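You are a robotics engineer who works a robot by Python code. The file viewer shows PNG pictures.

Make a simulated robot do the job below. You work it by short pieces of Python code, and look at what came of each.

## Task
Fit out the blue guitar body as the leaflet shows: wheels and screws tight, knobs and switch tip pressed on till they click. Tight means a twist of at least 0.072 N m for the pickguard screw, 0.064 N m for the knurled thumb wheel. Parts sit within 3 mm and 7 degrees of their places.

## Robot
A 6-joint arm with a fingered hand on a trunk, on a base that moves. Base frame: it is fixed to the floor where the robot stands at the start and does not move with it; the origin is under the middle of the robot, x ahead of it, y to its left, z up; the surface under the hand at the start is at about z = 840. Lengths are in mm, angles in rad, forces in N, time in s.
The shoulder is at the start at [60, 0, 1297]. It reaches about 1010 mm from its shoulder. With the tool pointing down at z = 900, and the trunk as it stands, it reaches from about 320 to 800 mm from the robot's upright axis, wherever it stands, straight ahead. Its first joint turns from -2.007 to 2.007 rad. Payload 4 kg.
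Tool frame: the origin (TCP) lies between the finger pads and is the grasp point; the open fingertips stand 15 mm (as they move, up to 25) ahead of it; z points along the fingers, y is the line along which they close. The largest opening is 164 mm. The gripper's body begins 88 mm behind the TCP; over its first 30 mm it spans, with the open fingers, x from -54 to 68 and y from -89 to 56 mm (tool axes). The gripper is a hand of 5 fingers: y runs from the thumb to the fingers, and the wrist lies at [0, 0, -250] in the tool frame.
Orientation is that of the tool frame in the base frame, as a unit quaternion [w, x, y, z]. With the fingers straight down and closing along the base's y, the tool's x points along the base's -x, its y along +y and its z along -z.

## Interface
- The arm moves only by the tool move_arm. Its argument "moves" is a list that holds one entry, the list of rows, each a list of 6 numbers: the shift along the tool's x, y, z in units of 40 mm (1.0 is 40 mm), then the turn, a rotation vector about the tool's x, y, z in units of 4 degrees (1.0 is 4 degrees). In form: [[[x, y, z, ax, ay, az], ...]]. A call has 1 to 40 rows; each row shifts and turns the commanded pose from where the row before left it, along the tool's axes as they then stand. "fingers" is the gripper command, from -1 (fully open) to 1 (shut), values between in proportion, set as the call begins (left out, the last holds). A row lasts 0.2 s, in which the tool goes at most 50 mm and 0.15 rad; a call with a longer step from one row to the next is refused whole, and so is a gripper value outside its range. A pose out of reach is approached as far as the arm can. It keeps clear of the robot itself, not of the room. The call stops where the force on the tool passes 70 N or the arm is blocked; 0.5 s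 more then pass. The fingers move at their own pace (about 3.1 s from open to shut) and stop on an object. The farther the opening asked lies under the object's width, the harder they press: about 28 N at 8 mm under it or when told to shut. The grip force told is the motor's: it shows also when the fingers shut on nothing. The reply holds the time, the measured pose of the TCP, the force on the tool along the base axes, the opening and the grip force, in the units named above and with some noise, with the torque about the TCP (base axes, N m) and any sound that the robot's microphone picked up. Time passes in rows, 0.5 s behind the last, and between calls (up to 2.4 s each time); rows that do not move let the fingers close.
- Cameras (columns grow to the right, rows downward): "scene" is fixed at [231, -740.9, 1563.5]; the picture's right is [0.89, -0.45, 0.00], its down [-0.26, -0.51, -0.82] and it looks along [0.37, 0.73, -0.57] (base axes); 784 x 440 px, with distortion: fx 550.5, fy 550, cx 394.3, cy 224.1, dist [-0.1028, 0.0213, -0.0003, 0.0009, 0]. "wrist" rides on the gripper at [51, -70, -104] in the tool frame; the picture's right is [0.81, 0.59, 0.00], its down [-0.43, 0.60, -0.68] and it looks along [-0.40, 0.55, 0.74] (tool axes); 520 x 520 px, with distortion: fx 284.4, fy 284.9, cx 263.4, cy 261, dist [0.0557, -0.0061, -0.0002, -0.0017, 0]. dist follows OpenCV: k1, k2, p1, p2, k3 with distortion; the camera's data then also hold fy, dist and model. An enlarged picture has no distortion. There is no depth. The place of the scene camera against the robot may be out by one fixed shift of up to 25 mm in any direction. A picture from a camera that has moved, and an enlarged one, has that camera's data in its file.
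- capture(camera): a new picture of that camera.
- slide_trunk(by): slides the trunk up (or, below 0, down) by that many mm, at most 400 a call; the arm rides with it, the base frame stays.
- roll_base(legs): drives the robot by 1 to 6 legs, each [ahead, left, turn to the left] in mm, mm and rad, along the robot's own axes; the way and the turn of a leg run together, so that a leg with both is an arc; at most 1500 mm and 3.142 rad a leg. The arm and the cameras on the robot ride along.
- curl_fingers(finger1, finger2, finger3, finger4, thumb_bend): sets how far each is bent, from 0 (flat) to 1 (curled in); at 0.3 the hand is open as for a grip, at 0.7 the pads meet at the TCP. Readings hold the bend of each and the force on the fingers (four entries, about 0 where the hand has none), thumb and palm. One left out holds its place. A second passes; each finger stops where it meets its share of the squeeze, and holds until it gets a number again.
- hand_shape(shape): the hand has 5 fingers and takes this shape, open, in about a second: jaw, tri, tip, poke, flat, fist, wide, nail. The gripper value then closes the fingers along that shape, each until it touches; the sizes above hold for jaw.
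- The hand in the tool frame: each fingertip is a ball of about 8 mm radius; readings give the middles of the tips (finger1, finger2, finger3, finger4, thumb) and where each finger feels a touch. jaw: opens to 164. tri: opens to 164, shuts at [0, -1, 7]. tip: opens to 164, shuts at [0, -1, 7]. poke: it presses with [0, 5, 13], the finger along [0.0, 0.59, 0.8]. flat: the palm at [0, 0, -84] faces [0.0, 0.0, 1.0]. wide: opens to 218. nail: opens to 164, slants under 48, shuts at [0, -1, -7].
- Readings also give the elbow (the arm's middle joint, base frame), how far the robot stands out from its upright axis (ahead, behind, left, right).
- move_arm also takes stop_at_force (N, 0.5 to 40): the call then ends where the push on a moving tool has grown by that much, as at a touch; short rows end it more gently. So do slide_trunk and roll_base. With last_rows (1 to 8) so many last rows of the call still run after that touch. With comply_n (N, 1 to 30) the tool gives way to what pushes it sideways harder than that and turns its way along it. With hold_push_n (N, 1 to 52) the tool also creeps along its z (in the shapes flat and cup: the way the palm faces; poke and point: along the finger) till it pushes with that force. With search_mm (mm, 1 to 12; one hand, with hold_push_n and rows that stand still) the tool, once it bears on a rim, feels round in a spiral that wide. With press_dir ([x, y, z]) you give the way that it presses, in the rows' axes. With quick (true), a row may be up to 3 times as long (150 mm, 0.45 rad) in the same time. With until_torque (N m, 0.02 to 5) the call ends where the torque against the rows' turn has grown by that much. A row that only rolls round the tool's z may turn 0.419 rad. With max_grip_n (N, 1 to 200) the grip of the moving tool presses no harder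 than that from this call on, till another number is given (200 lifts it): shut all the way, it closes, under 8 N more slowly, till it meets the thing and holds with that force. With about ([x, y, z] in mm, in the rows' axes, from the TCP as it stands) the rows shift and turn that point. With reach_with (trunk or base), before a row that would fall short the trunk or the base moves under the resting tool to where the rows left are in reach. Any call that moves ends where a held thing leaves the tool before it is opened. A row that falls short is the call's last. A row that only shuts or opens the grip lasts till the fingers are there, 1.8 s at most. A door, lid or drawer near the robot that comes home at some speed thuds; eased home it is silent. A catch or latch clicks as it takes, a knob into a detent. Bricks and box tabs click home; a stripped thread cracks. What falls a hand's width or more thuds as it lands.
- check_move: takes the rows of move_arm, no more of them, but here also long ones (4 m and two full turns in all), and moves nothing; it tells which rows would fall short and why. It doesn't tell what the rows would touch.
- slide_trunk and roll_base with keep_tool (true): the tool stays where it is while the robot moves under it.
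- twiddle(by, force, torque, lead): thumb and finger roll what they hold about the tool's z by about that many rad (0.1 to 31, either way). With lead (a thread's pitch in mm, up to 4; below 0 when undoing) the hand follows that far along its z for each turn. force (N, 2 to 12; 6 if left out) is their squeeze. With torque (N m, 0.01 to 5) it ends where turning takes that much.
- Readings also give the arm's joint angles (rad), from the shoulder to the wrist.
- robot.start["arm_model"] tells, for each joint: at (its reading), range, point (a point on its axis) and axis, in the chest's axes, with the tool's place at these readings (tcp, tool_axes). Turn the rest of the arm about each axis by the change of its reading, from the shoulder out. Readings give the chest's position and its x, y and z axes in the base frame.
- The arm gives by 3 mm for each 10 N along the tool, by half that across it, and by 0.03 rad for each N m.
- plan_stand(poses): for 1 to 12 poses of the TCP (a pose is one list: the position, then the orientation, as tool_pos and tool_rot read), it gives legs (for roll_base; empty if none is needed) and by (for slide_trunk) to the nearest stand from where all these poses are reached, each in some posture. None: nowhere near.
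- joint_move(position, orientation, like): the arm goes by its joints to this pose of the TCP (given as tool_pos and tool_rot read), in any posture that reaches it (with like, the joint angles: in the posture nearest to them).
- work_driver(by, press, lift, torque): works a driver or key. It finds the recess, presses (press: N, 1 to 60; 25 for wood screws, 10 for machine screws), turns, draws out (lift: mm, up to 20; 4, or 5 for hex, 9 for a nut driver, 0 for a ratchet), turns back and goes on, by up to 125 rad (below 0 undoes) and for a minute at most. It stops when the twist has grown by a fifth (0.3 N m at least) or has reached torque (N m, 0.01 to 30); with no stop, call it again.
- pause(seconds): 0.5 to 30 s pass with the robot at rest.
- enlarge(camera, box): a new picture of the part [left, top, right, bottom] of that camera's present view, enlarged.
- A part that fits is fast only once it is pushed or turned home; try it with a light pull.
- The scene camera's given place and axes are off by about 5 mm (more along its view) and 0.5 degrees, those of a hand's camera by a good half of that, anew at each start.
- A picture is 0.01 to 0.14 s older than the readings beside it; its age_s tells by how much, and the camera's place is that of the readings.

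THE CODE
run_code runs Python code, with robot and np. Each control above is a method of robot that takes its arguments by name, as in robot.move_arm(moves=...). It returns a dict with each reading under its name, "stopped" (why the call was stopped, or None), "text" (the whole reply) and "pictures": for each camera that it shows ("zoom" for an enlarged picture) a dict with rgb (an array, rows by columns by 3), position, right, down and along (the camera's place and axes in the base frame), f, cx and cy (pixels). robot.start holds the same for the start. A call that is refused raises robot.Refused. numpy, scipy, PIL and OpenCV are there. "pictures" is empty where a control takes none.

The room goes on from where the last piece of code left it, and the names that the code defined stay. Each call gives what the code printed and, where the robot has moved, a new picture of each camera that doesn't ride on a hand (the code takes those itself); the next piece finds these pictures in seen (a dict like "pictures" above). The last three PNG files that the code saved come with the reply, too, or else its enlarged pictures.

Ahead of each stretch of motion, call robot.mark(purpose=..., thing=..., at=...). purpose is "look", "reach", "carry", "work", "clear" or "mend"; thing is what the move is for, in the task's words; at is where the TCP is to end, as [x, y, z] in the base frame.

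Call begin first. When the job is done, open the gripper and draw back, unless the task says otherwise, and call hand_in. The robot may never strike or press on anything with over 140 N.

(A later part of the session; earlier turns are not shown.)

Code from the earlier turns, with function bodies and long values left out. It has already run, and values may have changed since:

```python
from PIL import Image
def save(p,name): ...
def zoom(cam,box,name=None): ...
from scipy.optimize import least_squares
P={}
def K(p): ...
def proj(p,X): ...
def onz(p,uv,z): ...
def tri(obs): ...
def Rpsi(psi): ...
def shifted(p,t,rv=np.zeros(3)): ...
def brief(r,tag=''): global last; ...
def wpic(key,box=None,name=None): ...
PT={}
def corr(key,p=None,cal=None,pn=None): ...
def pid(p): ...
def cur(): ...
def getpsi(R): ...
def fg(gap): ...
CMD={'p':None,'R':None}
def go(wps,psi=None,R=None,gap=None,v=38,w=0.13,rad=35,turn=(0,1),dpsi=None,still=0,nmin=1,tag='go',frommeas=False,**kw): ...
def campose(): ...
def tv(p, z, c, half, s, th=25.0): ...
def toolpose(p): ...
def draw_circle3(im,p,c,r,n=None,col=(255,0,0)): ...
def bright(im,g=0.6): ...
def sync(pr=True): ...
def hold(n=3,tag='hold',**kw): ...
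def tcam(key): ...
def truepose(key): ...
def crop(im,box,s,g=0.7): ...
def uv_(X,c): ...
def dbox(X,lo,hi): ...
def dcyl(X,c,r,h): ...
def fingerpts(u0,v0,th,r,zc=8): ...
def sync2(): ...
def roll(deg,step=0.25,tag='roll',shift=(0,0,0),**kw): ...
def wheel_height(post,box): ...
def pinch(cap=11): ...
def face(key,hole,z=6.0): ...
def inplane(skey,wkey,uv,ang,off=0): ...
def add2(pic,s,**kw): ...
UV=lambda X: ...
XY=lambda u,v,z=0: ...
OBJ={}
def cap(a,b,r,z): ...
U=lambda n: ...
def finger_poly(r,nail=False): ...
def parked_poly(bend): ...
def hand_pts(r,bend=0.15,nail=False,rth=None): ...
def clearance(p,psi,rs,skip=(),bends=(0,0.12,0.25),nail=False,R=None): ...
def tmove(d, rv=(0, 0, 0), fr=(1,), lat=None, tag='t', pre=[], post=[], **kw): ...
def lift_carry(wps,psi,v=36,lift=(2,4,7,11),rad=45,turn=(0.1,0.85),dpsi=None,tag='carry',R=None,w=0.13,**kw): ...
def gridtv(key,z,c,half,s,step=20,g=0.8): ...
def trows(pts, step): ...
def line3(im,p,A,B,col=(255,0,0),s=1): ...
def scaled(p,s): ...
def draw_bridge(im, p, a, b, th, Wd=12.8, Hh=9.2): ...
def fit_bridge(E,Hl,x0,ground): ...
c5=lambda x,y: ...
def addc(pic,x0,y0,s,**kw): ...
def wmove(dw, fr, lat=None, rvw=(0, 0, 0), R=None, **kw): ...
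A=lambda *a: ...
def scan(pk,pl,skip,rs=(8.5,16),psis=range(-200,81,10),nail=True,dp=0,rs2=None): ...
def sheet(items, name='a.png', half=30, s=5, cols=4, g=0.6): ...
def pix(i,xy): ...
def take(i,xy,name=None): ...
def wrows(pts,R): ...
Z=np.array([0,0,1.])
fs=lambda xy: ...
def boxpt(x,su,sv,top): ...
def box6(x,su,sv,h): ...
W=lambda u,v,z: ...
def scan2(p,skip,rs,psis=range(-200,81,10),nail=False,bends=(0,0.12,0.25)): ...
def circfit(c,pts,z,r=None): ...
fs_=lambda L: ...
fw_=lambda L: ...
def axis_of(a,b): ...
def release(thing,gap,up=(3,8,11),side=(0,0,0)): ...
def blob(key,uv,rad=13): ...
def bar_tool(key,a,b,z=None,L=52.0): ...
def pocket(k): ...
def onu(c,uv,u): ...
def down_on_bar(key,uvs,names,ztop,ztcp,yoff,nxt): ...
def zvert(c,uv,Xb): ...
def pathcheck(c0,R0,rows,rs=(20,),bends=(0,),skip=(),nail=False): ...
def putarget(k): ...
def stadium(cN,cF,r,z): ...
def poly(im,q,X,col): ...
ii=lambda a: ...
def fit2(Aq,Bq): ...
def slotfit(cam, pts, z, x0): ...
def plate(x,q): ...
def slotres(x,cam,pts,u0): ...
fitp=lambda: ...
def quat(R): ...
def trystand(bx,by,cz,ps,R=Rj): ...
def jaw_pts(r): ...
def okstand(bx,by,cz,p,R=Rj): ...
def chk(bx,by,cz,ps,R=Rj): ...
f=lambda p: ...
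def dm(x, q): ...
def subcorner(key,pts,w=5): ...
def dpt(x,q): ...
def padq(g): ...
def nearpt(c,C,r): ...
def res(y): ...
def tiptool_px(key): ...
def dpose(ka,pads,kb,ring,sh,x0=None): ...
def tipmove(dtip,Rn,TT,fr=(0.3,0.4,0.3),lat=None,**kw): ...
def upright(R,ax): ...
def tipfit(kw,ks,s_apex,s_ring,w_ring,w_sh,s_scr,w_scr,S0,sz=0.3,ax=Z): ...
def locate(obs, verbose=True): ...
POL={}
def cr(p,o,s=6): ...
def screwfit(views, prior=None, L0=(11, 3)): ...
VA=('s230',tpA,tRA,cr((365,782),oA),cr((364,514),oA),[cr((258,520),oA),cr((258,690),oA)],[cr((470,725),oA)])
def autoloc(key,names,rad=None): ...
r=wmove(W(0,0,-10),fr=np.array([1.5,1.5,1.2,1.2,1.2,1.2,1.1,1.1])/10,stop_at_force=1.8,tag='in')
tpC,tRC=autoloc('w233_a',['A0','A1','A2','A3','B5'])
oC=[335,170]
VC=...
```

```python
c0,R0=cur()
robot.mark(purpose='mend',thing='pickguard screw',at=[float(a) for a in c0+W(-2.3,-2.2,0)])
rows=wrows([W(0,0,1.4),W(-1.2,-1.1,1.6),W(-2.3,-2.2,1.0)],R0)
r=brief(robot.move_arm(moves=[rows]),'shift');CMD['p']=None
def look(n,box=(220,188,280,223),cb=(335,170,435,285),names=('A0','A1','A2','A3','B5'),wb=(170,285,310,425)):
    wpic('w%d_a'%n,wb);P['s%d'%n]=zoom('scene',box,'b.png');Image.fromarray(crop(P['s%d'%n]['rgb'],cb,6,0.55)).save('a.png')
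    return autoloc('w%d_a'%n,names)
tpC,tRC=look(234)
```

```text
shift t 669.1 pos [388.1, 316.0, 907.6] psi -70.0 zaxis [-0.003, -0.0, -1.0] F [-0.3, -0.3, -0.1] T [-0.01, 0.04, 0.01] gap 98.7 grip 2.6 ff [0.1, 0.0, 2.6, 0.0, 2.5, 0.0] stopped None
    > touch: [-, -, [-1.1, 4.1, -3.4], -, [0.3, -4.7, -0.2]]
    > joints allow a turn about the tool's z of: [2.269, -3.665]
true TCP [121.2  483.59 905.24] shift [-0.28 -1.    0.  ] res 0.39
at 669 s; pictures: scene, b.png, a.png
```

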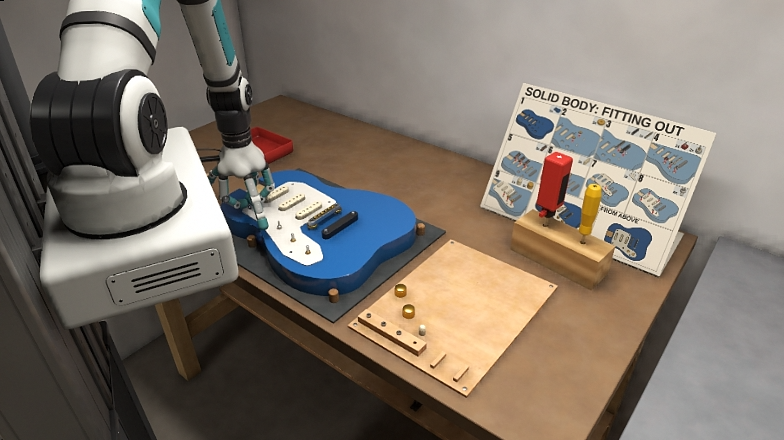

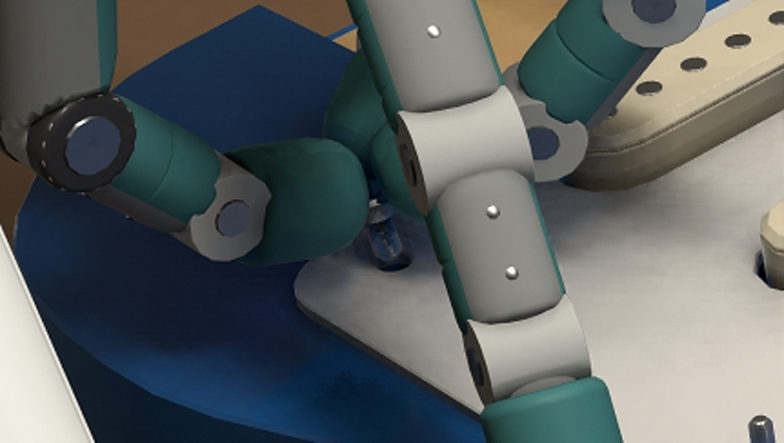

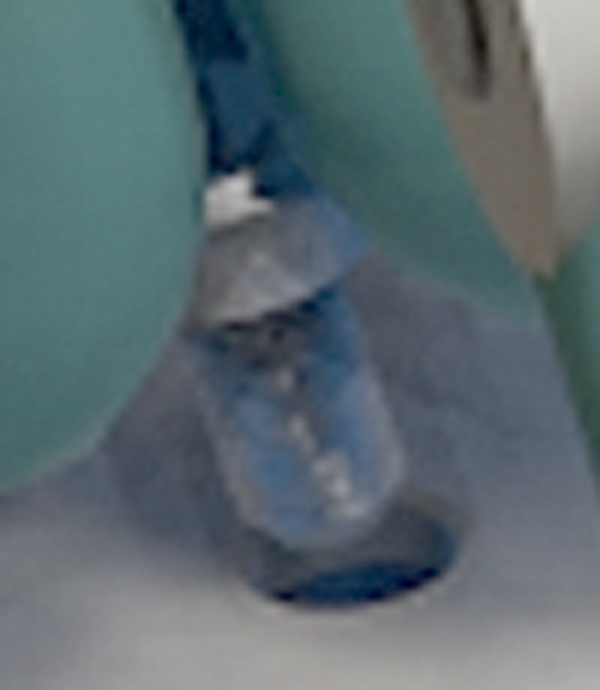

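```python
c0,R0=cur()
robot.mark(purpose='carry',thing='pickguard screw',at=[float(a) for a in c0+W(1.0,2.6,-9)])
rows=wrows([W(0,0.1,-1.3),W(0,0.2,-2.6),W(0.1,0.4,-3.6),W(0.5,1.3,-4.4),W(0.9,2.2,-5.2),W(1.0,2.6,-6.2),W(1.0,2.6,-7.4),W(1.0,2.6,-8.6),W(1.0,2.6,-9.8)],R0)
r=brief(robot.move_arm(moves=[rows],stop_at_force=2.0),'in');CMD['p']=None
tpC,tRC=look(235)
```

```text
in t 671.1 pos [389.5, 316.7, 899.8] psi -70.0 zaxis [-0.004, -0.002, -1.0] F [-0.8, -0.1, -0.3] T [0.04, 0.01, 0.03] gap 98.6 grip 0.4 ff [0.0, 0.1, 0.0, 0.0, 1.3, 0.1] stopped stopped in row 7: the force on the tool changed by as much as was asked; the commanded pose now lies on the row's line, as far along as the tool got
    > touch: [-, -, -, -, [-0.7, -3.9, -1.0]]
    > joints allow a turn about the tool's z of: [2.269, -3.665]
    > stopped in row 7: the force on the tool changed by as much as was asked; the commanded pose now lies on the row's line, as far along as the tool got
true TCP [121.14 485.48 898.63] shift [-0.19 -0.93  0.88] res 0.34
at 671 s; pictures: scene, b.png, a.png
```

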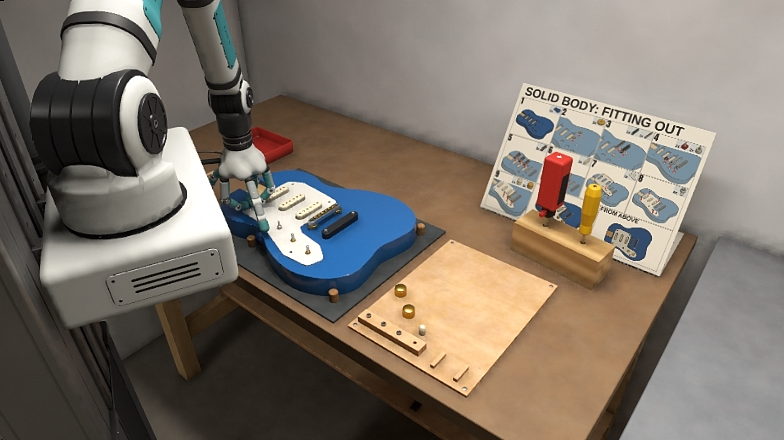

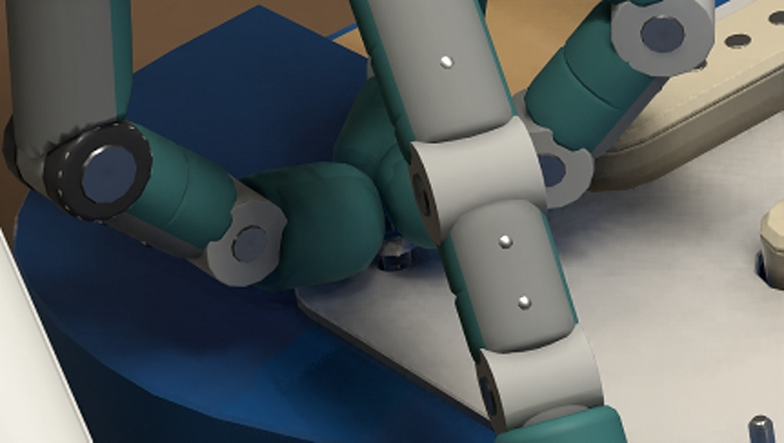

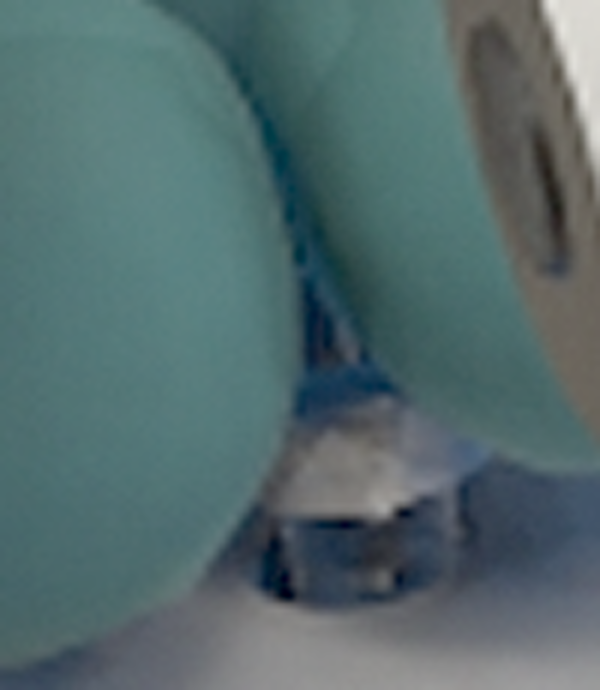

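```python
c0,R0=cur()
robot.mark(purpose='clear',thing='pickguard screw',at=[float(a) for a in c0+[0,0,22]])
r=brief(robot.move_arm(moves=[[[0.]*6]*2+[[0,0,-a/40,0,0,0] for a in(3,8,11)]],fingers=fg(19),max_grip_n=200),'open');CMD['p']=None
wpic('w236_b',(225,190,305,270),'c.png')
tpC,tRC=look(236,names=('A0','A1','A2','A3'),wb=(160,265,300,405))
```

```text
open t 672.9 pos [389.6, 318.0, 922.9] psi -70.0 zaxis [-0.004, 0.001, -1.0] F [0.8, -0.5, 0.1] T [0.0, -0.01, 0.0] gap 19.5 grip 0.2 ff [0.1, 0.0, 0.0, 0.1, 0.0, 0.0] stopped None
    > joints allow a turn about the tool's z of: [2.269, -3.665]
true TCP [121.29 487.   921.13] shift [-0.53 -1.42  0.11] res 0.32
at 673 s; pictures: scene, c.png, b.png, a.png
```

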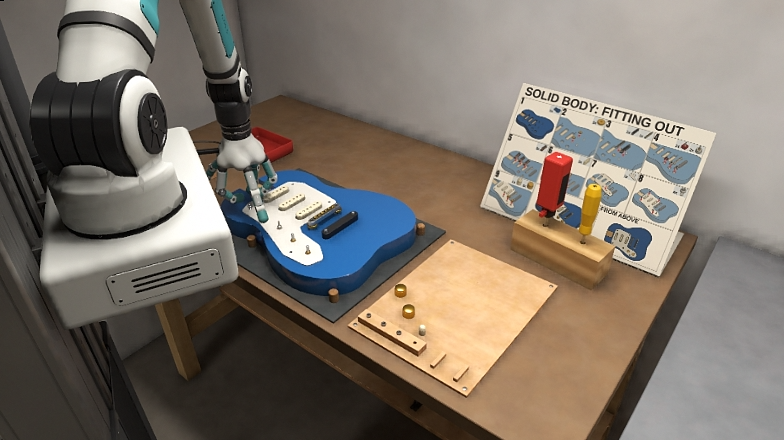

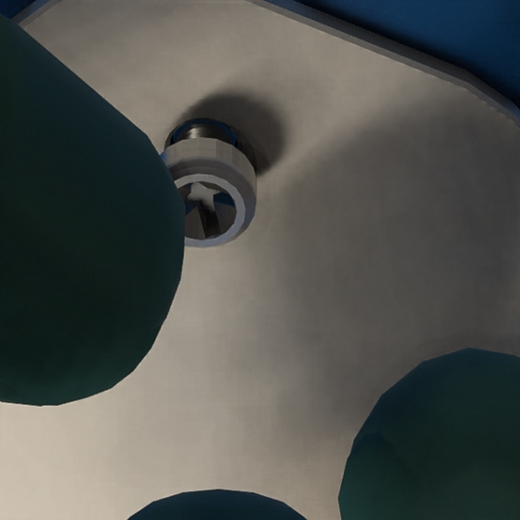

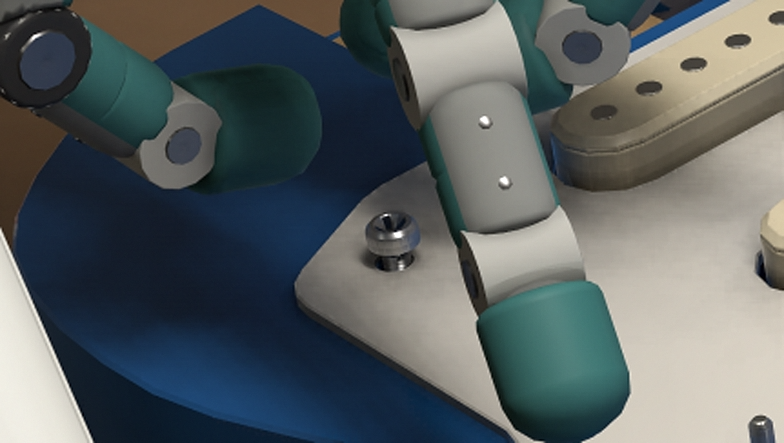

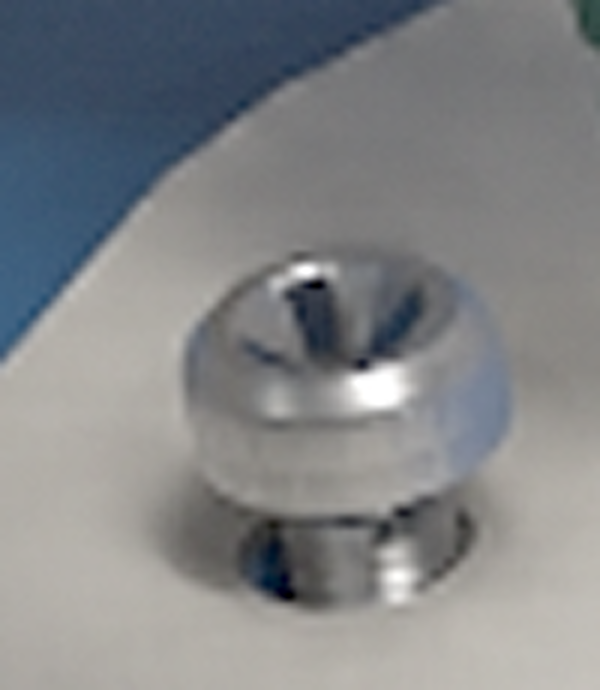

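```python
OBJ.pop('sc4');OBJ['scNL']=[(U('t_NL')[:2],U('t_NL')[:2],4.7,900.5)]
X,e=tri([(corr('w236_b'),np.array((206,210.))),(corr('s236'),cr((340,315),oC))])[:2];print('head top',UV(X),e);PT['hNL']=X
for n,ps in(('FR',range(-140,-20,5)),('FL',range(-140,-40,5)),('NR',range(-135,-100,5))):
    print(n);scan2(np.r_[PT['t_'+n][:2],900.],(),(10,14),psis=ps,nail=True,bends=(0,0.09))
keep={k:OBJ[k] for k in('sc3','sc2')}
for i in(3,2,1):
    print('sc',i);scan2(np.r_[PT['sc%d'%i][:2],860.0],('block','sc%d'%i),(10,17),psis=range(-165,-5,10),nail=True,bends=(0,0.09));
    if i>1: OBJ.pop('sc%d'%i)
OBJ.update(keep)
```

```text
head top [121.76 487.94 899.22] [0.51 0.51]
FR
[(-140, 'bridge', -2.8), (-135, 'bridge', -2.3), (-130, 'bridge', -1.1), (-125, 'bridge', 0.8), (-120, 'bridge', -0.7), (-115, 'bridge', -7.3), (-110, 'bridge', -7.1), (-105, 'bridge', -0.5), (-100, 'tail', 0.9), (-95, 'tail', -4.6), (-90, 'tail', -5.9), (-85, 'tail', -5.9), (-80, 'tail', -5.9), (-75, 'tail', -4.8), (-70, 'puC', -3.9), (-65, 'puC', -3.9), (-60, 'puC', -3.0), (-55, 'puC', 0.1), (-50, 'puA', 1.7), (-45, 'puA', 2.7), (-40, 'puB', 3.2), (-35, 'puB', -2.8), (-30, 'puB', -4.5), (-25, 'puB', -3.9)]
FL
[(-140, 'plate', 5.8), (-135, 'scNL', 4.4), (-130, 'plate', 5.8), (-125, 'plate', 5.8), (-120, 'plate', 5.8), (-115, 'plate', 5.8), (-110, 'puB', 1.7), (-105, 'puB', -4.4), (-100, 'puB', -4.5), (-95, 'puB', -4.3), (-90, 'puB', 0.8), (-85, 'puC', 5.3), (-80, 'puA', 3.2), (-75, 'puA', 0.7), (-70, 'puA', -2.1), (-65, 'puA', -4.2), (-60, 'puA', -4.2), (-55, 'puA', 0.9), (-50, 'puC', 1.3), (-45, 'puC', 1.4)]
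NR
[(-135, 'puA', -3.6), (-130, 'puA', -0.9), (-125, 'plate', 5.8), (-120, 'plate', 5.8), (-115, 'plate', 5.8), (-110, 'potB', 4.6), (-105, 'potB', 2.6)]
sc 3
[(-165, 'sc2', 1.1), (-155, 'sc2', 0.4), (-145, 'knobA', 0.4), (-135, 'knobA', -5.9), (-125, 'knobA', 4.9), (-115, 'tip', 7.2), (-105, 'tip', 10.9), (-95, 'knobB', 12.4), (-85, 'tip', 8.8), (-75, 'tip', 5.8), (-65, 'tip', 4.5), (-55, 'tip', 4.8), (-45, 'tip', 6.6), (-35, 'sc2', 4.6), (-25, 'sc2', 1.8), (-15, 'sc2', 0.5)]
sc 2
[(-165, 'sc1', 1.0), (-155, 'knobA', -5.7), (-145, 'knobA', -2.0), (-135, 'sc1', 3.4), (-125, 'sc1', 6.8), (-115, 'body', 1.5), (-105, 'body', -5.6), (-95, 'body', -1.6), (-85, 'body', 7.0), (-75, 'sc1', 18.3), (-65, 'bars', 12.1), (-55, 'bars', 4.3), (-45, 'bars', 4.2), (-35, 'sc1', 4.3), (-25, 'sc1', 1.7), (-15, 'sc1', 0.4)]
sc 1
[(-165, 'knobA', 1.8), (-155, 'knobA', 14.6), (-145, 'body', 16.6), (-135, 'body', -3.0), (-125, 'body', -9.8), (-115, 'body', -10.5), (-105, 'body', -10.5), (-95, 'body', -10.5), (-85, 'body', -9.8), (-75, 'body', 2.2), (-65, 'block', 14.2), (-55, 'block', -1.0), (-45, 'block', -1.5), (-35, 'block', 3.9), (-25, 'tip', -0.3), (-15, 'tip', 9.2)]
at 673 s; pictures: none, as the robot has not moved
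```

```python
def to_screw(i,psi,n,mid):
    tg=np.r_[PT['sc%d'%i][:2],875.]
    robot.mark(purpose='reach',thing='pickguard screw',at=[float(a) for a in tg-[0,0,15]])
    c0,R0=sync2()
    r=go([np.r_[c0[:2]*0.9+0.1*np.array(mid),945],np.r_[mid,948],np.r_[tg[:2],930],tg],psi=psi,gap=19,v=38,rad=50,turn=(0.05,0.8),tag='over screw')
    wpic('w%d_b'%n,(190,45,330,255),'a.png');wpic('w%d_a'%n,(225,195,305,275),'b.png')
    print(proj(corr('w%d_a'%n),PT['sc%d'%i]),[proj(corr('w%d_b'%n),PT['sc%d'%j]) for j in range(1,i)])
to_screw(3,-100,237,(500,70))
```

```text
over screw t 676.3 pos [531.2, -134.9, 877.4] psi -99.7 zaxis [0.005, -0.003, -1.0] F [-0.4, 0.2, -0.6] T [0.02, -0.04, 0.0] gap 19.5 grip 0.0 ff [0.0, 0.0, 0.0, 0.0, 0.0, 0.1] stopped None
    > joints allow a turn about the tool's z of: [2.967, -3.142]
    err [3.58 1.71 2.4 ]
[170.29 232.58] [array([385.45,  87.29]), array([296.91, 305.53])]
at 676 s; pictures: scene, a.png, b.png
```

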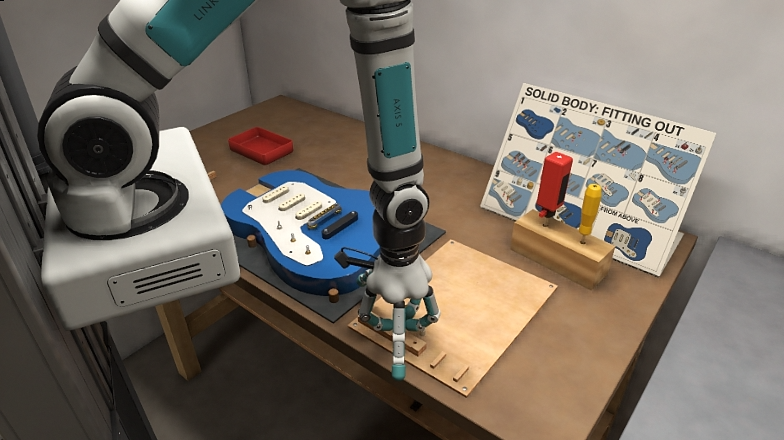

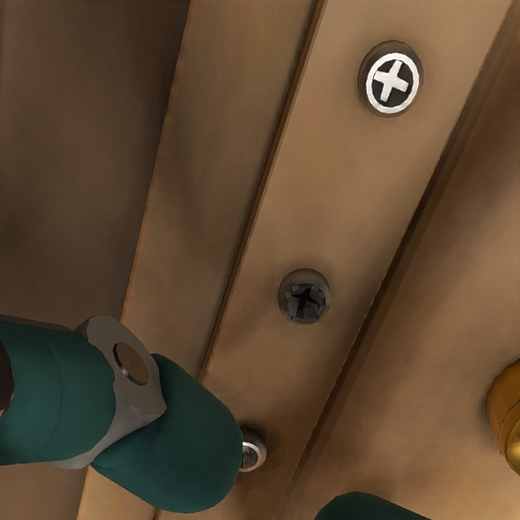

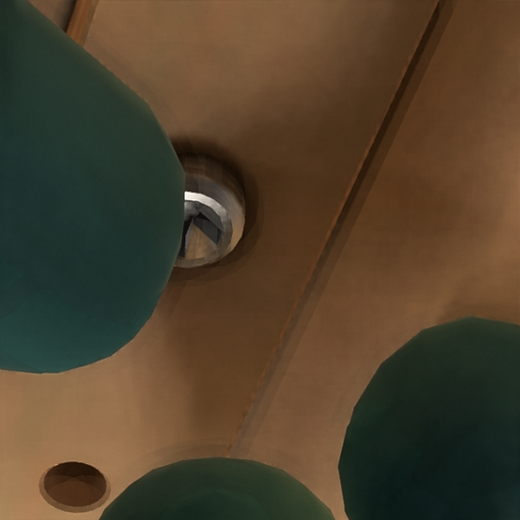

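```python
tp,tR=locate([('w237_b',(392,83),PT['sc1']),('w237_b',(304,302),PT['sc2']),('w237_a',(190,229),PT['sc3'])])
h=onz(tcam('w237_a'),np.array((190,229.)),tp[2]-863.2);print('head in tool',h,UV(cur()[0]))
def nails_down(h,aim=(0.3,-0.3)):
    dz=h[2]+4.6+0.8;a=max(dz-6.5,1)
    fr=np.array([a*0.3,a*0.4,a*0.3,2,1.5,1,1,1]);return tmove((0.9*(h[0]-aim[0]),0.9*(h[1]-aim[1]),fr.sum()),fr=fr/fr.sum(),lat=(0.6,0.4),stop_at_force=2.2,tag='nails down')
r=nails_down(h)
wpic('w238_b',(190,45,330,255),'a.png');wpic('w238_a',(215,205,305,295),'b.png')
```

```text
true TCP [-346.85  421.54  877.14] shift [-0.53 -1.08  0.31] res 0.81
head in tool [-1.3  -0.63 13.94] [-347.5   423.81  877.4 ]
nails down t 678.7 pos [530.7, -138.6, 860.5] psi -99.7 zaxis [0.005, -0.006, -1.0] F [-0.5, -0.2, 0.2] T [0.0, 0.0, 0.0] gap 19.3 grip 0.0 ff [0.1, 0.0, 0.1, 0.0, 0.0, 0.1] stopped stopped in row 8: the force on the tool changed by as much as was asked; the commanded pose now lies on the row's line, as far along as the tool got
    > joints allow a turn about the tool's z of: [2.967, -3.316]
    > stopped in row 8: the force on the tool changed by as much as was asked; the commanded pose now lies on the row's line, as far along as the tool got
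at 679 s; pictures: scene, a.png, b.png
```

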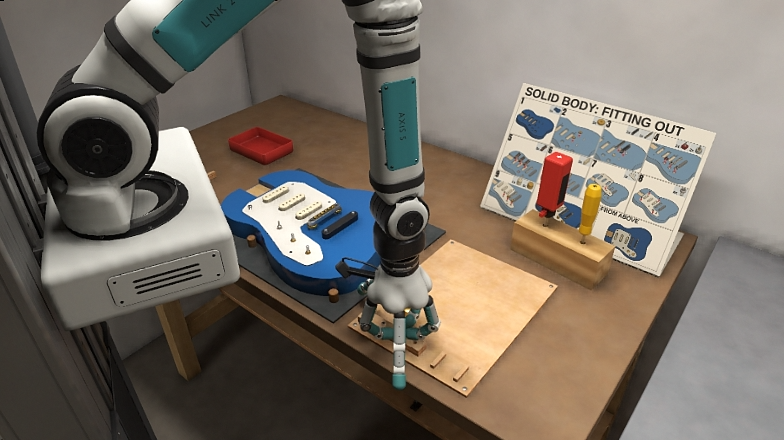

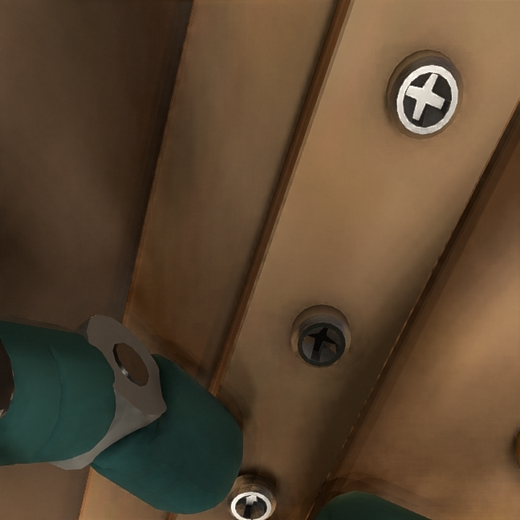

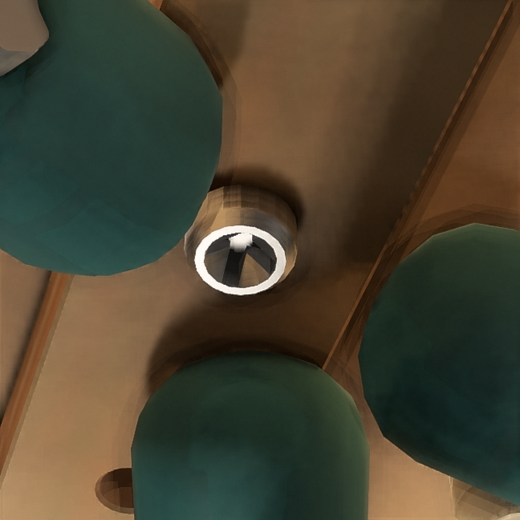

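```python
tp,tR=locate([('w238_b',(427,100),PT['sc1']),('w238_b',(322,344),PT['sc2']),('w238_a',(241,260),PT['sc3'])])
print('head in tool',onz(tcam('w238_a'),np.array((241,260.)),tp[2]-863.2))
r=pinch(7)
wpic('w239_a',(215,205,305,295),'b.png')
```

```text
true TCP [-349.01  420.21  859.71] shift [-0.63 -0.1   0.77] res 0.7
head in tool [ 1.01 -0.92 -3.49]
pinch t 679.6 pos [530.7, -138.6, 860.8] psi -99.7 zaxis [0.007, -0.005, -1.0] F [0.5, -0.7, 1.5] T [0.0, -0.02, -0.04] gap 6.8 grip 4.5 ff [0.0, 0.0, 1.7, 0.0, 0.9, 0.0] stopped None
    > mean force: [0.19, -0.05, 0.7]
    > touch: [-, -, [-2.0, 3.1, -2.5], -, [0.8, -4.7, -2.6]]
    > joints allow a turn about the tool's z of: [2.967, -3.316]
flat t 680.5 pos [529.0, -138.0, 860.0] psi -99.7 zaxis [0.004, -0.007, -1.0] F [-4.0, -1.9, 1.5] T [0.0, 0.0, 0.0] gap 100.3 grip 3.8 ff [0.1, 0.0, 3.3, 0.0, 4.2, 0.0] stopped None
    > mean force: [-2.39, -0.83, 1.8]
    > touch: [-, -, [0.1, 5.7, -5.2], -, [1.1, -3.5, -3.0]]
     [[111.0, -36.7, -11.3], [8.2, 9.6, -9.2], [-5.7, 7.1, -8.3], [-114.1, -37.1, -12.7], [0.2, -9.9, -8.0]] [0.0, 0.74, 0.75, 0.0, 0.63]
at 681 s; pictures: scene, b.png
```

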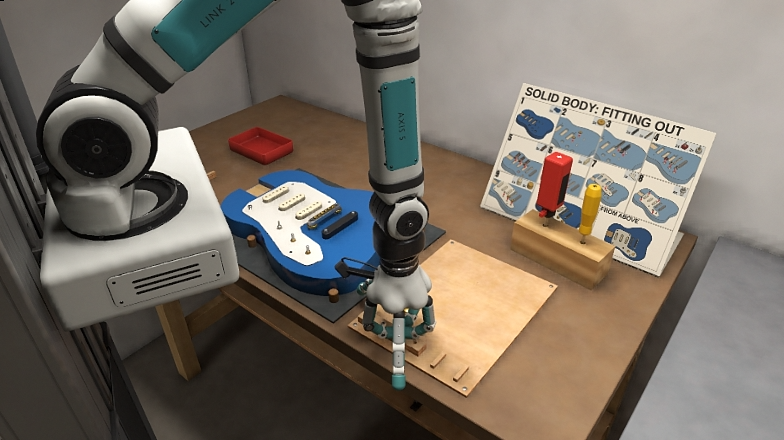

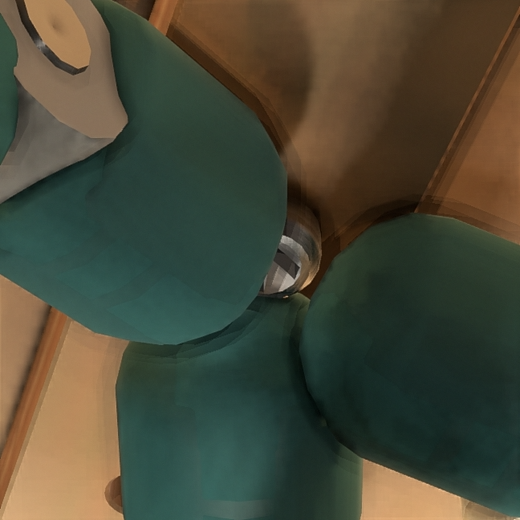

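```python
r=tmove((1.5,0.4,-0.2),fr=(0.6,0.4,0),gap=0,max_grip_n=7,tag='centre');print(r['fingertips'],r['bend'])
wpic('w240_a',(215,205,305,295),'b.png')
```

```text
centre t 681.6 pos [531.1, -137.1, 861.3] psi -99.7 zaxis [0.005, -0.006, -1.0] F [-1.7, -0.1, 3.7] T [0.01, -0.01, 0.01] gap 5.2 grip 4.3 ff [0.0, 0.1, 5.2, 0.0, 4.5, 0.1] stopped None
    > touch: [-, -, [-1.6, 4.3, -2.8], -, [0.9, -4.9, -2.3]]
    > joints allow a turn about the tool's z of: [2.967, -3.316]
[[110.1, -35.8, -7.5], [6.4, 7.8, -7.4], [-5.7, 7.1, -8.3], [-107.3, -34.8, -5.5], [0.4, -11.0, -7.9]] [0.08, 0.74, 0.75, 0.1, 0.63]
at 682 s; pictures: scene, b.png
```

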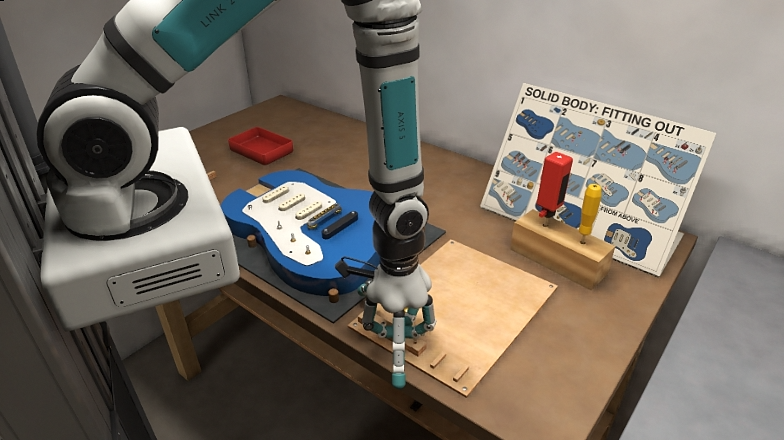

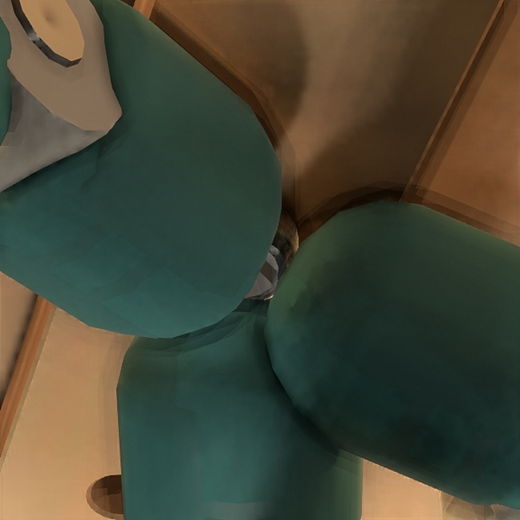

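```python
robot.mark(purpose='carry',thing='pickguard screw',at=[float(a) for a in np.r_[PT['t_FR'][:2],899]])
r=tmove((0,0,-26),fr=np.array([1.5,3,5,7,6,3.5])/26,tag='lift');print(r['fingertips'],r['bend'])
r=brief(robot.curl_fingers(finger1=0,finger4=0),'flat');print(r['fingertips'],r['bend'])
wpic('w241_b',(190,45,330,255),'c.png')
P['s241']=zoom('scene',(370,305,430,340),'b.png')
```

```text
lift t 683.3 pos [530.0, -136.8, 885.7] psi -99.7 zaxis [0.004, -0.007, -1.0] F [0.3, -0.3, 0.6] T [-0.01, -0.01, 0.01] gap 4.7 grip 5.8 ff [0.1, 2.7, 4.2, 0.0, 3.2, 0.1] stopped None
    > touch: [-, [2.6, 5.2, -2.1], [-0.7, 4.1, -2.5], -, [0.8, -5.6, -1.7]]
    > joints allow a turn about the tool's z of: [2.967, -3.142]
[[94.6, -30.6, 2.5], [5.4, 7.4, -7.2], [-5.7, 7.1, -8.3], [-92.7, -29.2, 3.1], [0.4, -10.0, -8.0]] [0.22, 0.74, 0.75, 0.24, 0.63]
flat t 684.2 pos [529.6, -136.7, 886.0] psi -99.7 zaxis [0.004, -0.007, -1.0] F [-0.1, 0.7, 0.1] T [0.01, -0.01, 0.05] gap 87.0 grip 6.4 ff [0.0, 4.1, 5.3, 0.1, 3.5, 0.0] stopped None
    > mean force: [-0.05, 0.1, -0.04]
    > touch: [-, [2.0, 5.1, -2.0], [-0.5, 3.5, -2.2], -, [1.0, -4.8, -0.2]]
[[99.1, -32.3, -1.1], [6.5, 7.6, -8.1], [-5.7, 7.1, -8.3], [-102.2, -33.6, -2.3], [0.4, -10.0, -8.0]] [0.18, 0.74, 0.75, 0.16, 0.63]
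at 684 s; pictures: scene, c.png, b.png
```

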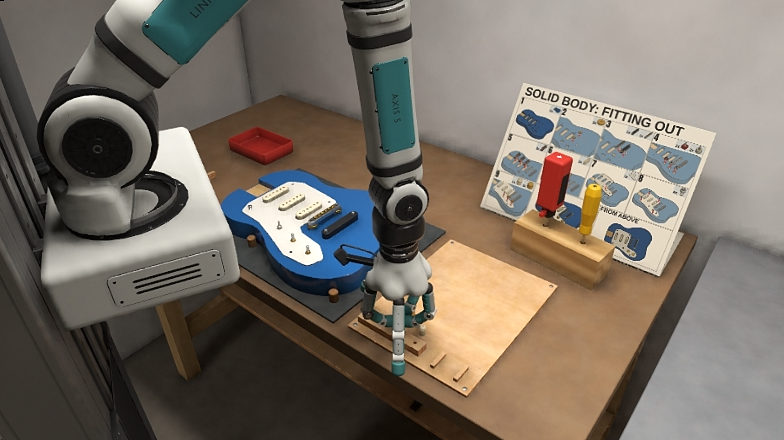

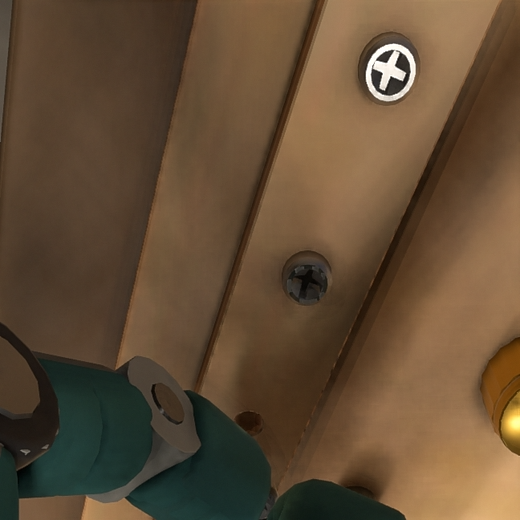

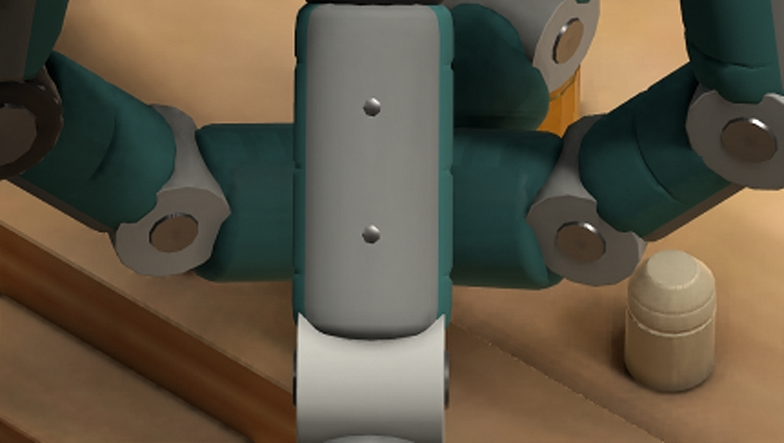

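```python
tg=np.r_[PT['t_FR'][:2],926.]
c0,R0=sync2()
r=go([c0+[0,0,60],np.r_[tg[:2]+np.array([0,-25]),950],tg],psi=-72,v=34,rad=45,turn=(0.1,0.85),tag='carry');print(r['fingertips'],r['bend'])
wpic('w242',name='c.png')
print(proj(corr('s201'),PT['t_FR']))
P['s242']=zoom('scene',(300,178,360,213),'b.png')
```

```text
carry t 688.4 pos [556.2, 262.3, 927.5] psi -72.2 zaxis [-0.008, 0.003, -1.0] F [-0.4, -0.7, 0.3] T [-0.02, 0.03, 0.04] gap 88.0 grip 6.4 ff [0.0, 4.1, 5.0, 0.1, 3.4, 0.1] stopped None
    > touch: [-, [2.0, 5.6, -2.0], [-1.1, 4.5, -1.5], -, [1.9, -5.1, -0.4]]
    > joints allow a turn about the tool's z of: [2.443, -3.316]
    err [ 1.09 -1.54  1.5 ]
[[100.1, -32.5, -2.5], [6.5, 7.6, -8.1], [-5.7, 7.1, -8.3], [-104.0, -33.1, -4.0], [0.4, -10.0, -8.0]] [0.18, 0.74, 0.75, 0.14, 0.63]
[329.07 201.89]
at 688 s; pictures: scene, c.png, b.png
```

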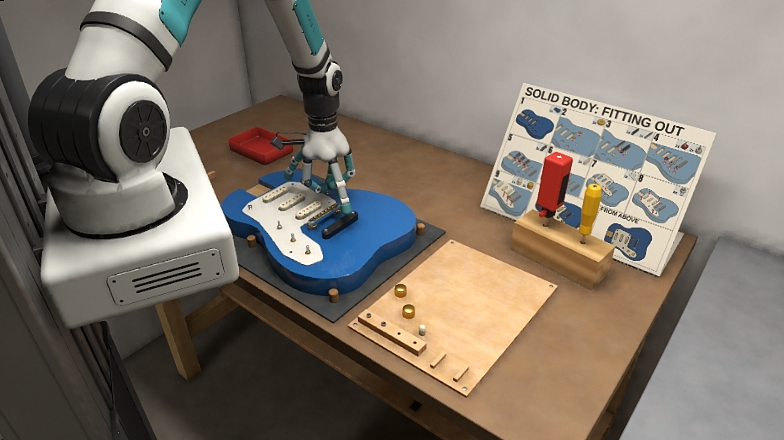

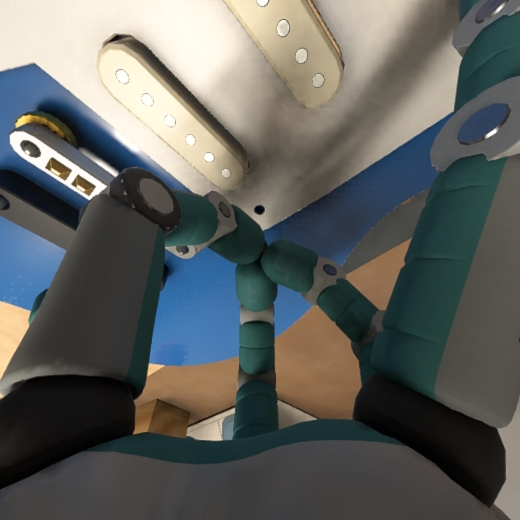

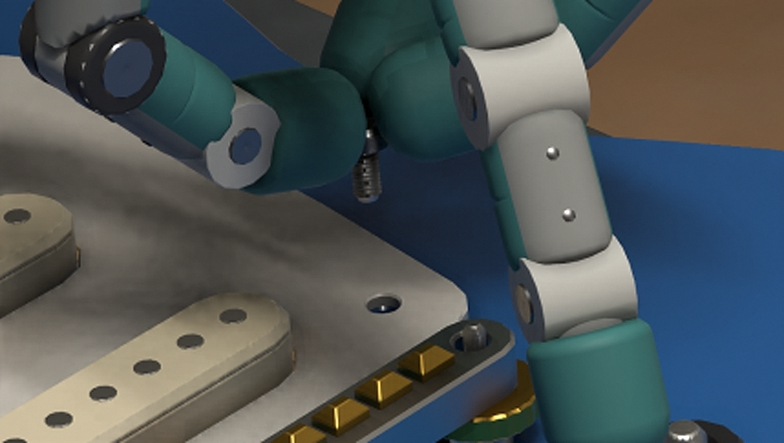

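```python
oD=[325,115]
Image.fromarray(crop(P['s242']['rgb'],(325,115,415,215),8,0.55)).save('a.png')
wpic('w242_a',(105,15,335,245),'b.png')
tpD,tRD=autoloc('w242_a',['A0','A1','A2','A3','A4','A5','B4','B5'])
print(proj(shifted(corr('w242_a'),tpD-truepose('w242_a')[0],np.zeros(3)),PT['t_FR']));blob('w242_a',proj(corr('w242_a'),PT['t_FR']),25)
```

```text
true TCP [  2.65 612.74 926.7 ] shift [-1.21  0.25  1.48] res 0.78
[351.3  429.13]
  blob [346.9 431.1] r 11.2 contrast -86
at 688 s; pictures: a.png, b.png
```

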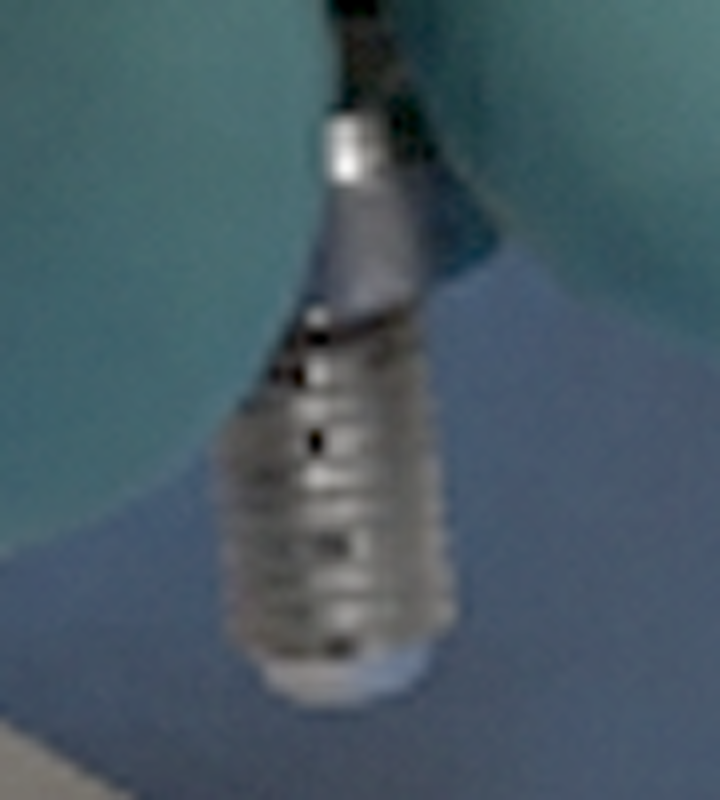

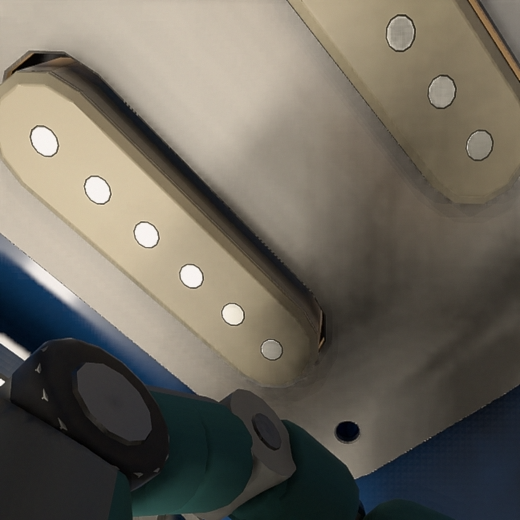

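```python
k='w242_a'
tpD,tRD=locate([(k,p,POL[n]) for n,p in(('A0',(44,141)),('A1',(97.5,190)),('A2',(146,235)),('A3',(191,276)),('A4',(233,314)),('A5',(271,349)),('B3',(400,33)),('B4',(442,91)),('B5',(479,145)))]+[(k,(346.9,431.1),PT['t_FR'])]*3)
print('hole by wrist',UV(onz(shifted(corr(k),tpD-truepose(k)[0],np.zeros(3)),np.array((346.9,431.1)),890.9)),U('t_FR'))
c8=lambda p:cr(p,oD,8)
VD=('s242',tpD,tRD,c8((342,708)),c8((318,338)),[c8((218,430)),c8((228,620))],[c8((428,320)),c8((457,610))])
for L in(11.5,12):
    H_,a_,E_=screwfit([VD],L0=(L,0.05));print('   end',UV(tpD+tRD@E_),'head',UV(tpD+tRD@H_))
```

```text
true TCP [  2.75 612.76 926.53] shift [-1.23  0.36  1.32] res 1.76
hole by wrist [  2.43 614.22 890.9 ] [  3.45 614.61 890.9 ]
head [-0.23  0.07  1.43] lean deg [2.84 1.97] L 11.5 r 2.40 end [ 0.34  0.47 12.91] sd [0.7  0.52 0.53 0.02 0.02 0.05 0.05] res 0.9
   end [  3.09 613.2  913.62] head [  2.52 612.79 925.09]
head [-0.16  0.12  1.3 ] lean deg [4.91 3.49] L 12.0 r 2.40 end [ 0.87  0.85 13.23] sd [0.7  0.52 0.53 0.02 0.02 0.05 0.05] res 0.9
   end [  3.56 613.64 913.3 ] head [  2.58 612.85 925.23]
at 688 s; pictures: none, as the robot has not moved
```

```python
cs=corr('s213');o_s=np.array(cs['position'])
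def atz(X,z): return o_s+(X-o_s)*(z-o_s[2])/(X[2]-o_s[2])
import io,contextlib
def qblob(key,uv,rr):
    with contextlib.redirect_stdout(io.StringIO()): return blob(key,uv,rr)
OB={}
OB['w242_a']=[(n,np.array(p,float)) for n,p in(('A0',(44,141)),('A1',(97.5,190)),('A2',(146,235)),('A3',(191,276)),('A4',(233,314)),('A5',(271,349)),('B3',(400,33)),('B4',(442,91)),('B5',(479,145)),('FR',(346.9,431.1)))]
k='w213_a';c=corr(k)
OB[k]=[(n,qblob(k,proj(c,POL[n])+[0,1],8)) for n in POL]+[(n,qblob(k,proj(c,PT['t_'+n])+[0,1],12)) for n in('NL','FL','FR')]
k='w207';c=corr(k)
OB[k]=[(n,qblob(k,proj(c,POL[n])+[2,1],8)) for n in('B0','B3','B4','B5','C0','C2','C3','C4')]
OB['w207_a']=[('NL',cr((254,238),[200,195],4))];OB['w207_b']=[('FL',cr((747-520,209),[185,215],4))]
OB['w231_a']=[(n,np.array(p,float)) for p,n in(((68.3,245.2),'A0'),((107.4,265.1),'A1'),((144.7,284.1),'A2'),((180.3,302.2),'A3'),((214.6,319.6),'A4'),((399.1,235.7),'B4'),((430.8,256.1),'B5'))]
grp={'w242_a':0,'w213_a':1,'w207':2,'w207_a':2,'w207_b':2,'w231_a':3}
def res(y,det=False):
    o=[]
    for k,ob in OB.items():
        e=y[2+6*grp[k]:8+6*grp[k]];c=shifted(corr(k),e[:3],e[3:]/1000)
        for n,uv in ob:
            X=atz(POL[n],y[0]) if n in POL else atz(PT['t_'+n],y[1]);d=(proj(c,X)-uv)*284.4/c['f'];o+=list(d/0.25)
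            if det and np.linalg.norm(d)>0.6: print(k,n,d)
    for g in range(4): o+=list(y[2+6*g:5+6*g]/0.9)+list(y[5+6*g:8+6*g]/2.5)
    return np.array(o)
s=least_squares(res,np.r_[901.4,890.9,np.zeros(24)],loss='soft_l1');print(s.x[:2],np.sqrt(np.diag(np.linalg.inv(s.jac.T@s.jac)))[:2]);print(s.x[2:].reshape(4,6));res(s.x,True);ZP,ZH=s.x[:2]
```

```text
[900.65 890.92] [0.33 0.34]
[[-0.89  1.3   0.82  1.02  0.12 -1.72]
 [-0.2  -0.35 -0.17 -1.86  1.64 -0.37]
 [-0.43 -0.26 -0.37  0.54 -2.66 -2.45]
 [ 0.39  0.05 -0.04  0.1  -0.13 -0.07]]
w242_a A3 [-0.64 -0.13]
w207 B0 [ 1.45 -1.37]
w207 C0 [ 2.22 -1.58]
w207 C2 [-0.48  0.47]
at 688 s; pictures: none, as the robot has not moved
```

```python
for n in POL: POL[n]=atz(POL[n],900.6)
tp3,tR3=autoloc('w233_a',['A0','A1','A2','A3','B5'])
for L in(10,11,12):
    H_,a_,E_=screwfit([('s233',tp3,tR3)+VC[3:]],L0=(L,0.05));print('   end',UV(tp3+tR3@E_))
tpD,tRD=locate([('w242_a',p,POL[n] if n in POL else PT['t_'+n]) for n,p in OB['w242_a']])
for L in(11,11.5,12):
    H_,a_,E_=screwfit([('s242',tpD,tRD)+VD[3:]],L0=(L,0.05));print('   end',UV(tpD+tRD@E_),'head',UV(tpD+tRD@H_))
print(U('t_FR'),U('hNL'))
```

```text
true TCP [124.72 486.92 903.14] shift [-0.64 -0.37 -1.11] res 0.38
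head [-0.48  0.43  1.61] lean deg [-0.67  7.27] L 10.0 r 2.34 end [-0.59  1.7  11.53] sd [0.75 0.42 0.53 0.03 0.02 0.05 0.04] res 3.0
   end [123.97 488.53 891.61]
head [-0.3   0.47  1.32] lean deg [4.34 9.49] L 11.0 r 2.34 end [ 0.52  2.28 12.14] sd [0.76 0.42 0.53 0.03 0.02 0.05 0.04] res 3.0
   end [125.02 489.22 890.99]
head [-0.17  0.5   1.11] lean deg [ 8.49 11.33] L 12.0 r 2.34 end [ 1.57  2.84 12.75] sd [0.76 0.42 0.53 0.02 0.02 0.05 0.04] res 3.0
   end [126.01 489.86 890.38]
true TCP [  3.61 613.48 925.96] shift [-0.94  1.45  0.74] res 0.65
head [-0.38  0.04  1.66] lean deg [0.48 0.25] L 11.0 r 2.41 end [-0.28  0.09 12.66] sd [0.7  0.52 0.52 0.03 0.02 0.05 0.05] res 0.9
   end [  3.38 613.47 913.29] head [  3.24 613.47 924.29]
head [-0.3   0.1   1.51] lean deg [2.78 1.93] L 11.5 r 2.41 end [ 0.26  0.49 12.99] sd [0.7  0.52 0.53 0.02 0.02 0.05 0.05] res 0.9
   end [  3.87 613.93 912.97] head [  3.31 613.54 924.45]
head [-0.23  0.15  1.37] lean deg [4.86 3.46] L 12.0 r 2.41 end [ 0.78  0.87 13.3 ] sd [0.7  0.52 0.53 0.02 0.02 0.05 0.05] res 0.9
   end [  4.34 614.38 912.65] head [  3.37 613.59 924.59]
[  3.45 614.61 890.9 ] [121.76 487.94 899.22]
at 688 s; pictures: none, as the robot has not moved
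```

```python
scan2(np.r_[PT['t_FR'][:2],899.5],(),(10,14),psis=range(-56,-40,2),nail=True,bends=(0.12,0.18))
E_=np.array([-0.8,-0.3,12.3]);Rn=Rpsi(-49)
c0,R0=sync2();tgt=PT['t_FR']+3.6*Z-Rn@E_;d=tgt-tpD;print(UV(d))
r=go([c0+d*[1,1,0.35],c0+d],psi=-49,v=12,rad=5,turn=(0,0.4),tag='near')
wpic('w243',name='c.png')
P['s243']=zoom('scene',(300,178,360,213),'b.png')
```

```text
[(-56, 'tail', -3.4), (-54, 'tail', -2.9), (-52, 'tail', -1.8), (-50, 'tail', -0.2), (-48, 'plate', 0.5), (-46, 'plate', 0.5), (-44, 'plate', 0.5), (-42, 'puB', -1.5)]
[  0.68   1.19 -19.16]
near t 690.3 pos [557.6, 264.4, 908.9] psi -48.7 zaxis [0.004, 0.0, -1.0] F [0.4, 0.3, 0.0] T [-0.03, 0.05, 0.0] gap 88.0 grip 6.7 ff [0.1, 4.1, 5.1, 0.1, 3.3, 0.0] stopped None
    > touch: [-, [1.9, 4.8, -1.7], [-0.5, 3.9, -1.9], -, [0.8, -5.2, -1.4]]
    > joints allow a turn about the tool's z of: [2.967, -2.967]
    err [1.23 1.09 1.7 ]
at 690 s; pictures: scene, c.png, b.png
```

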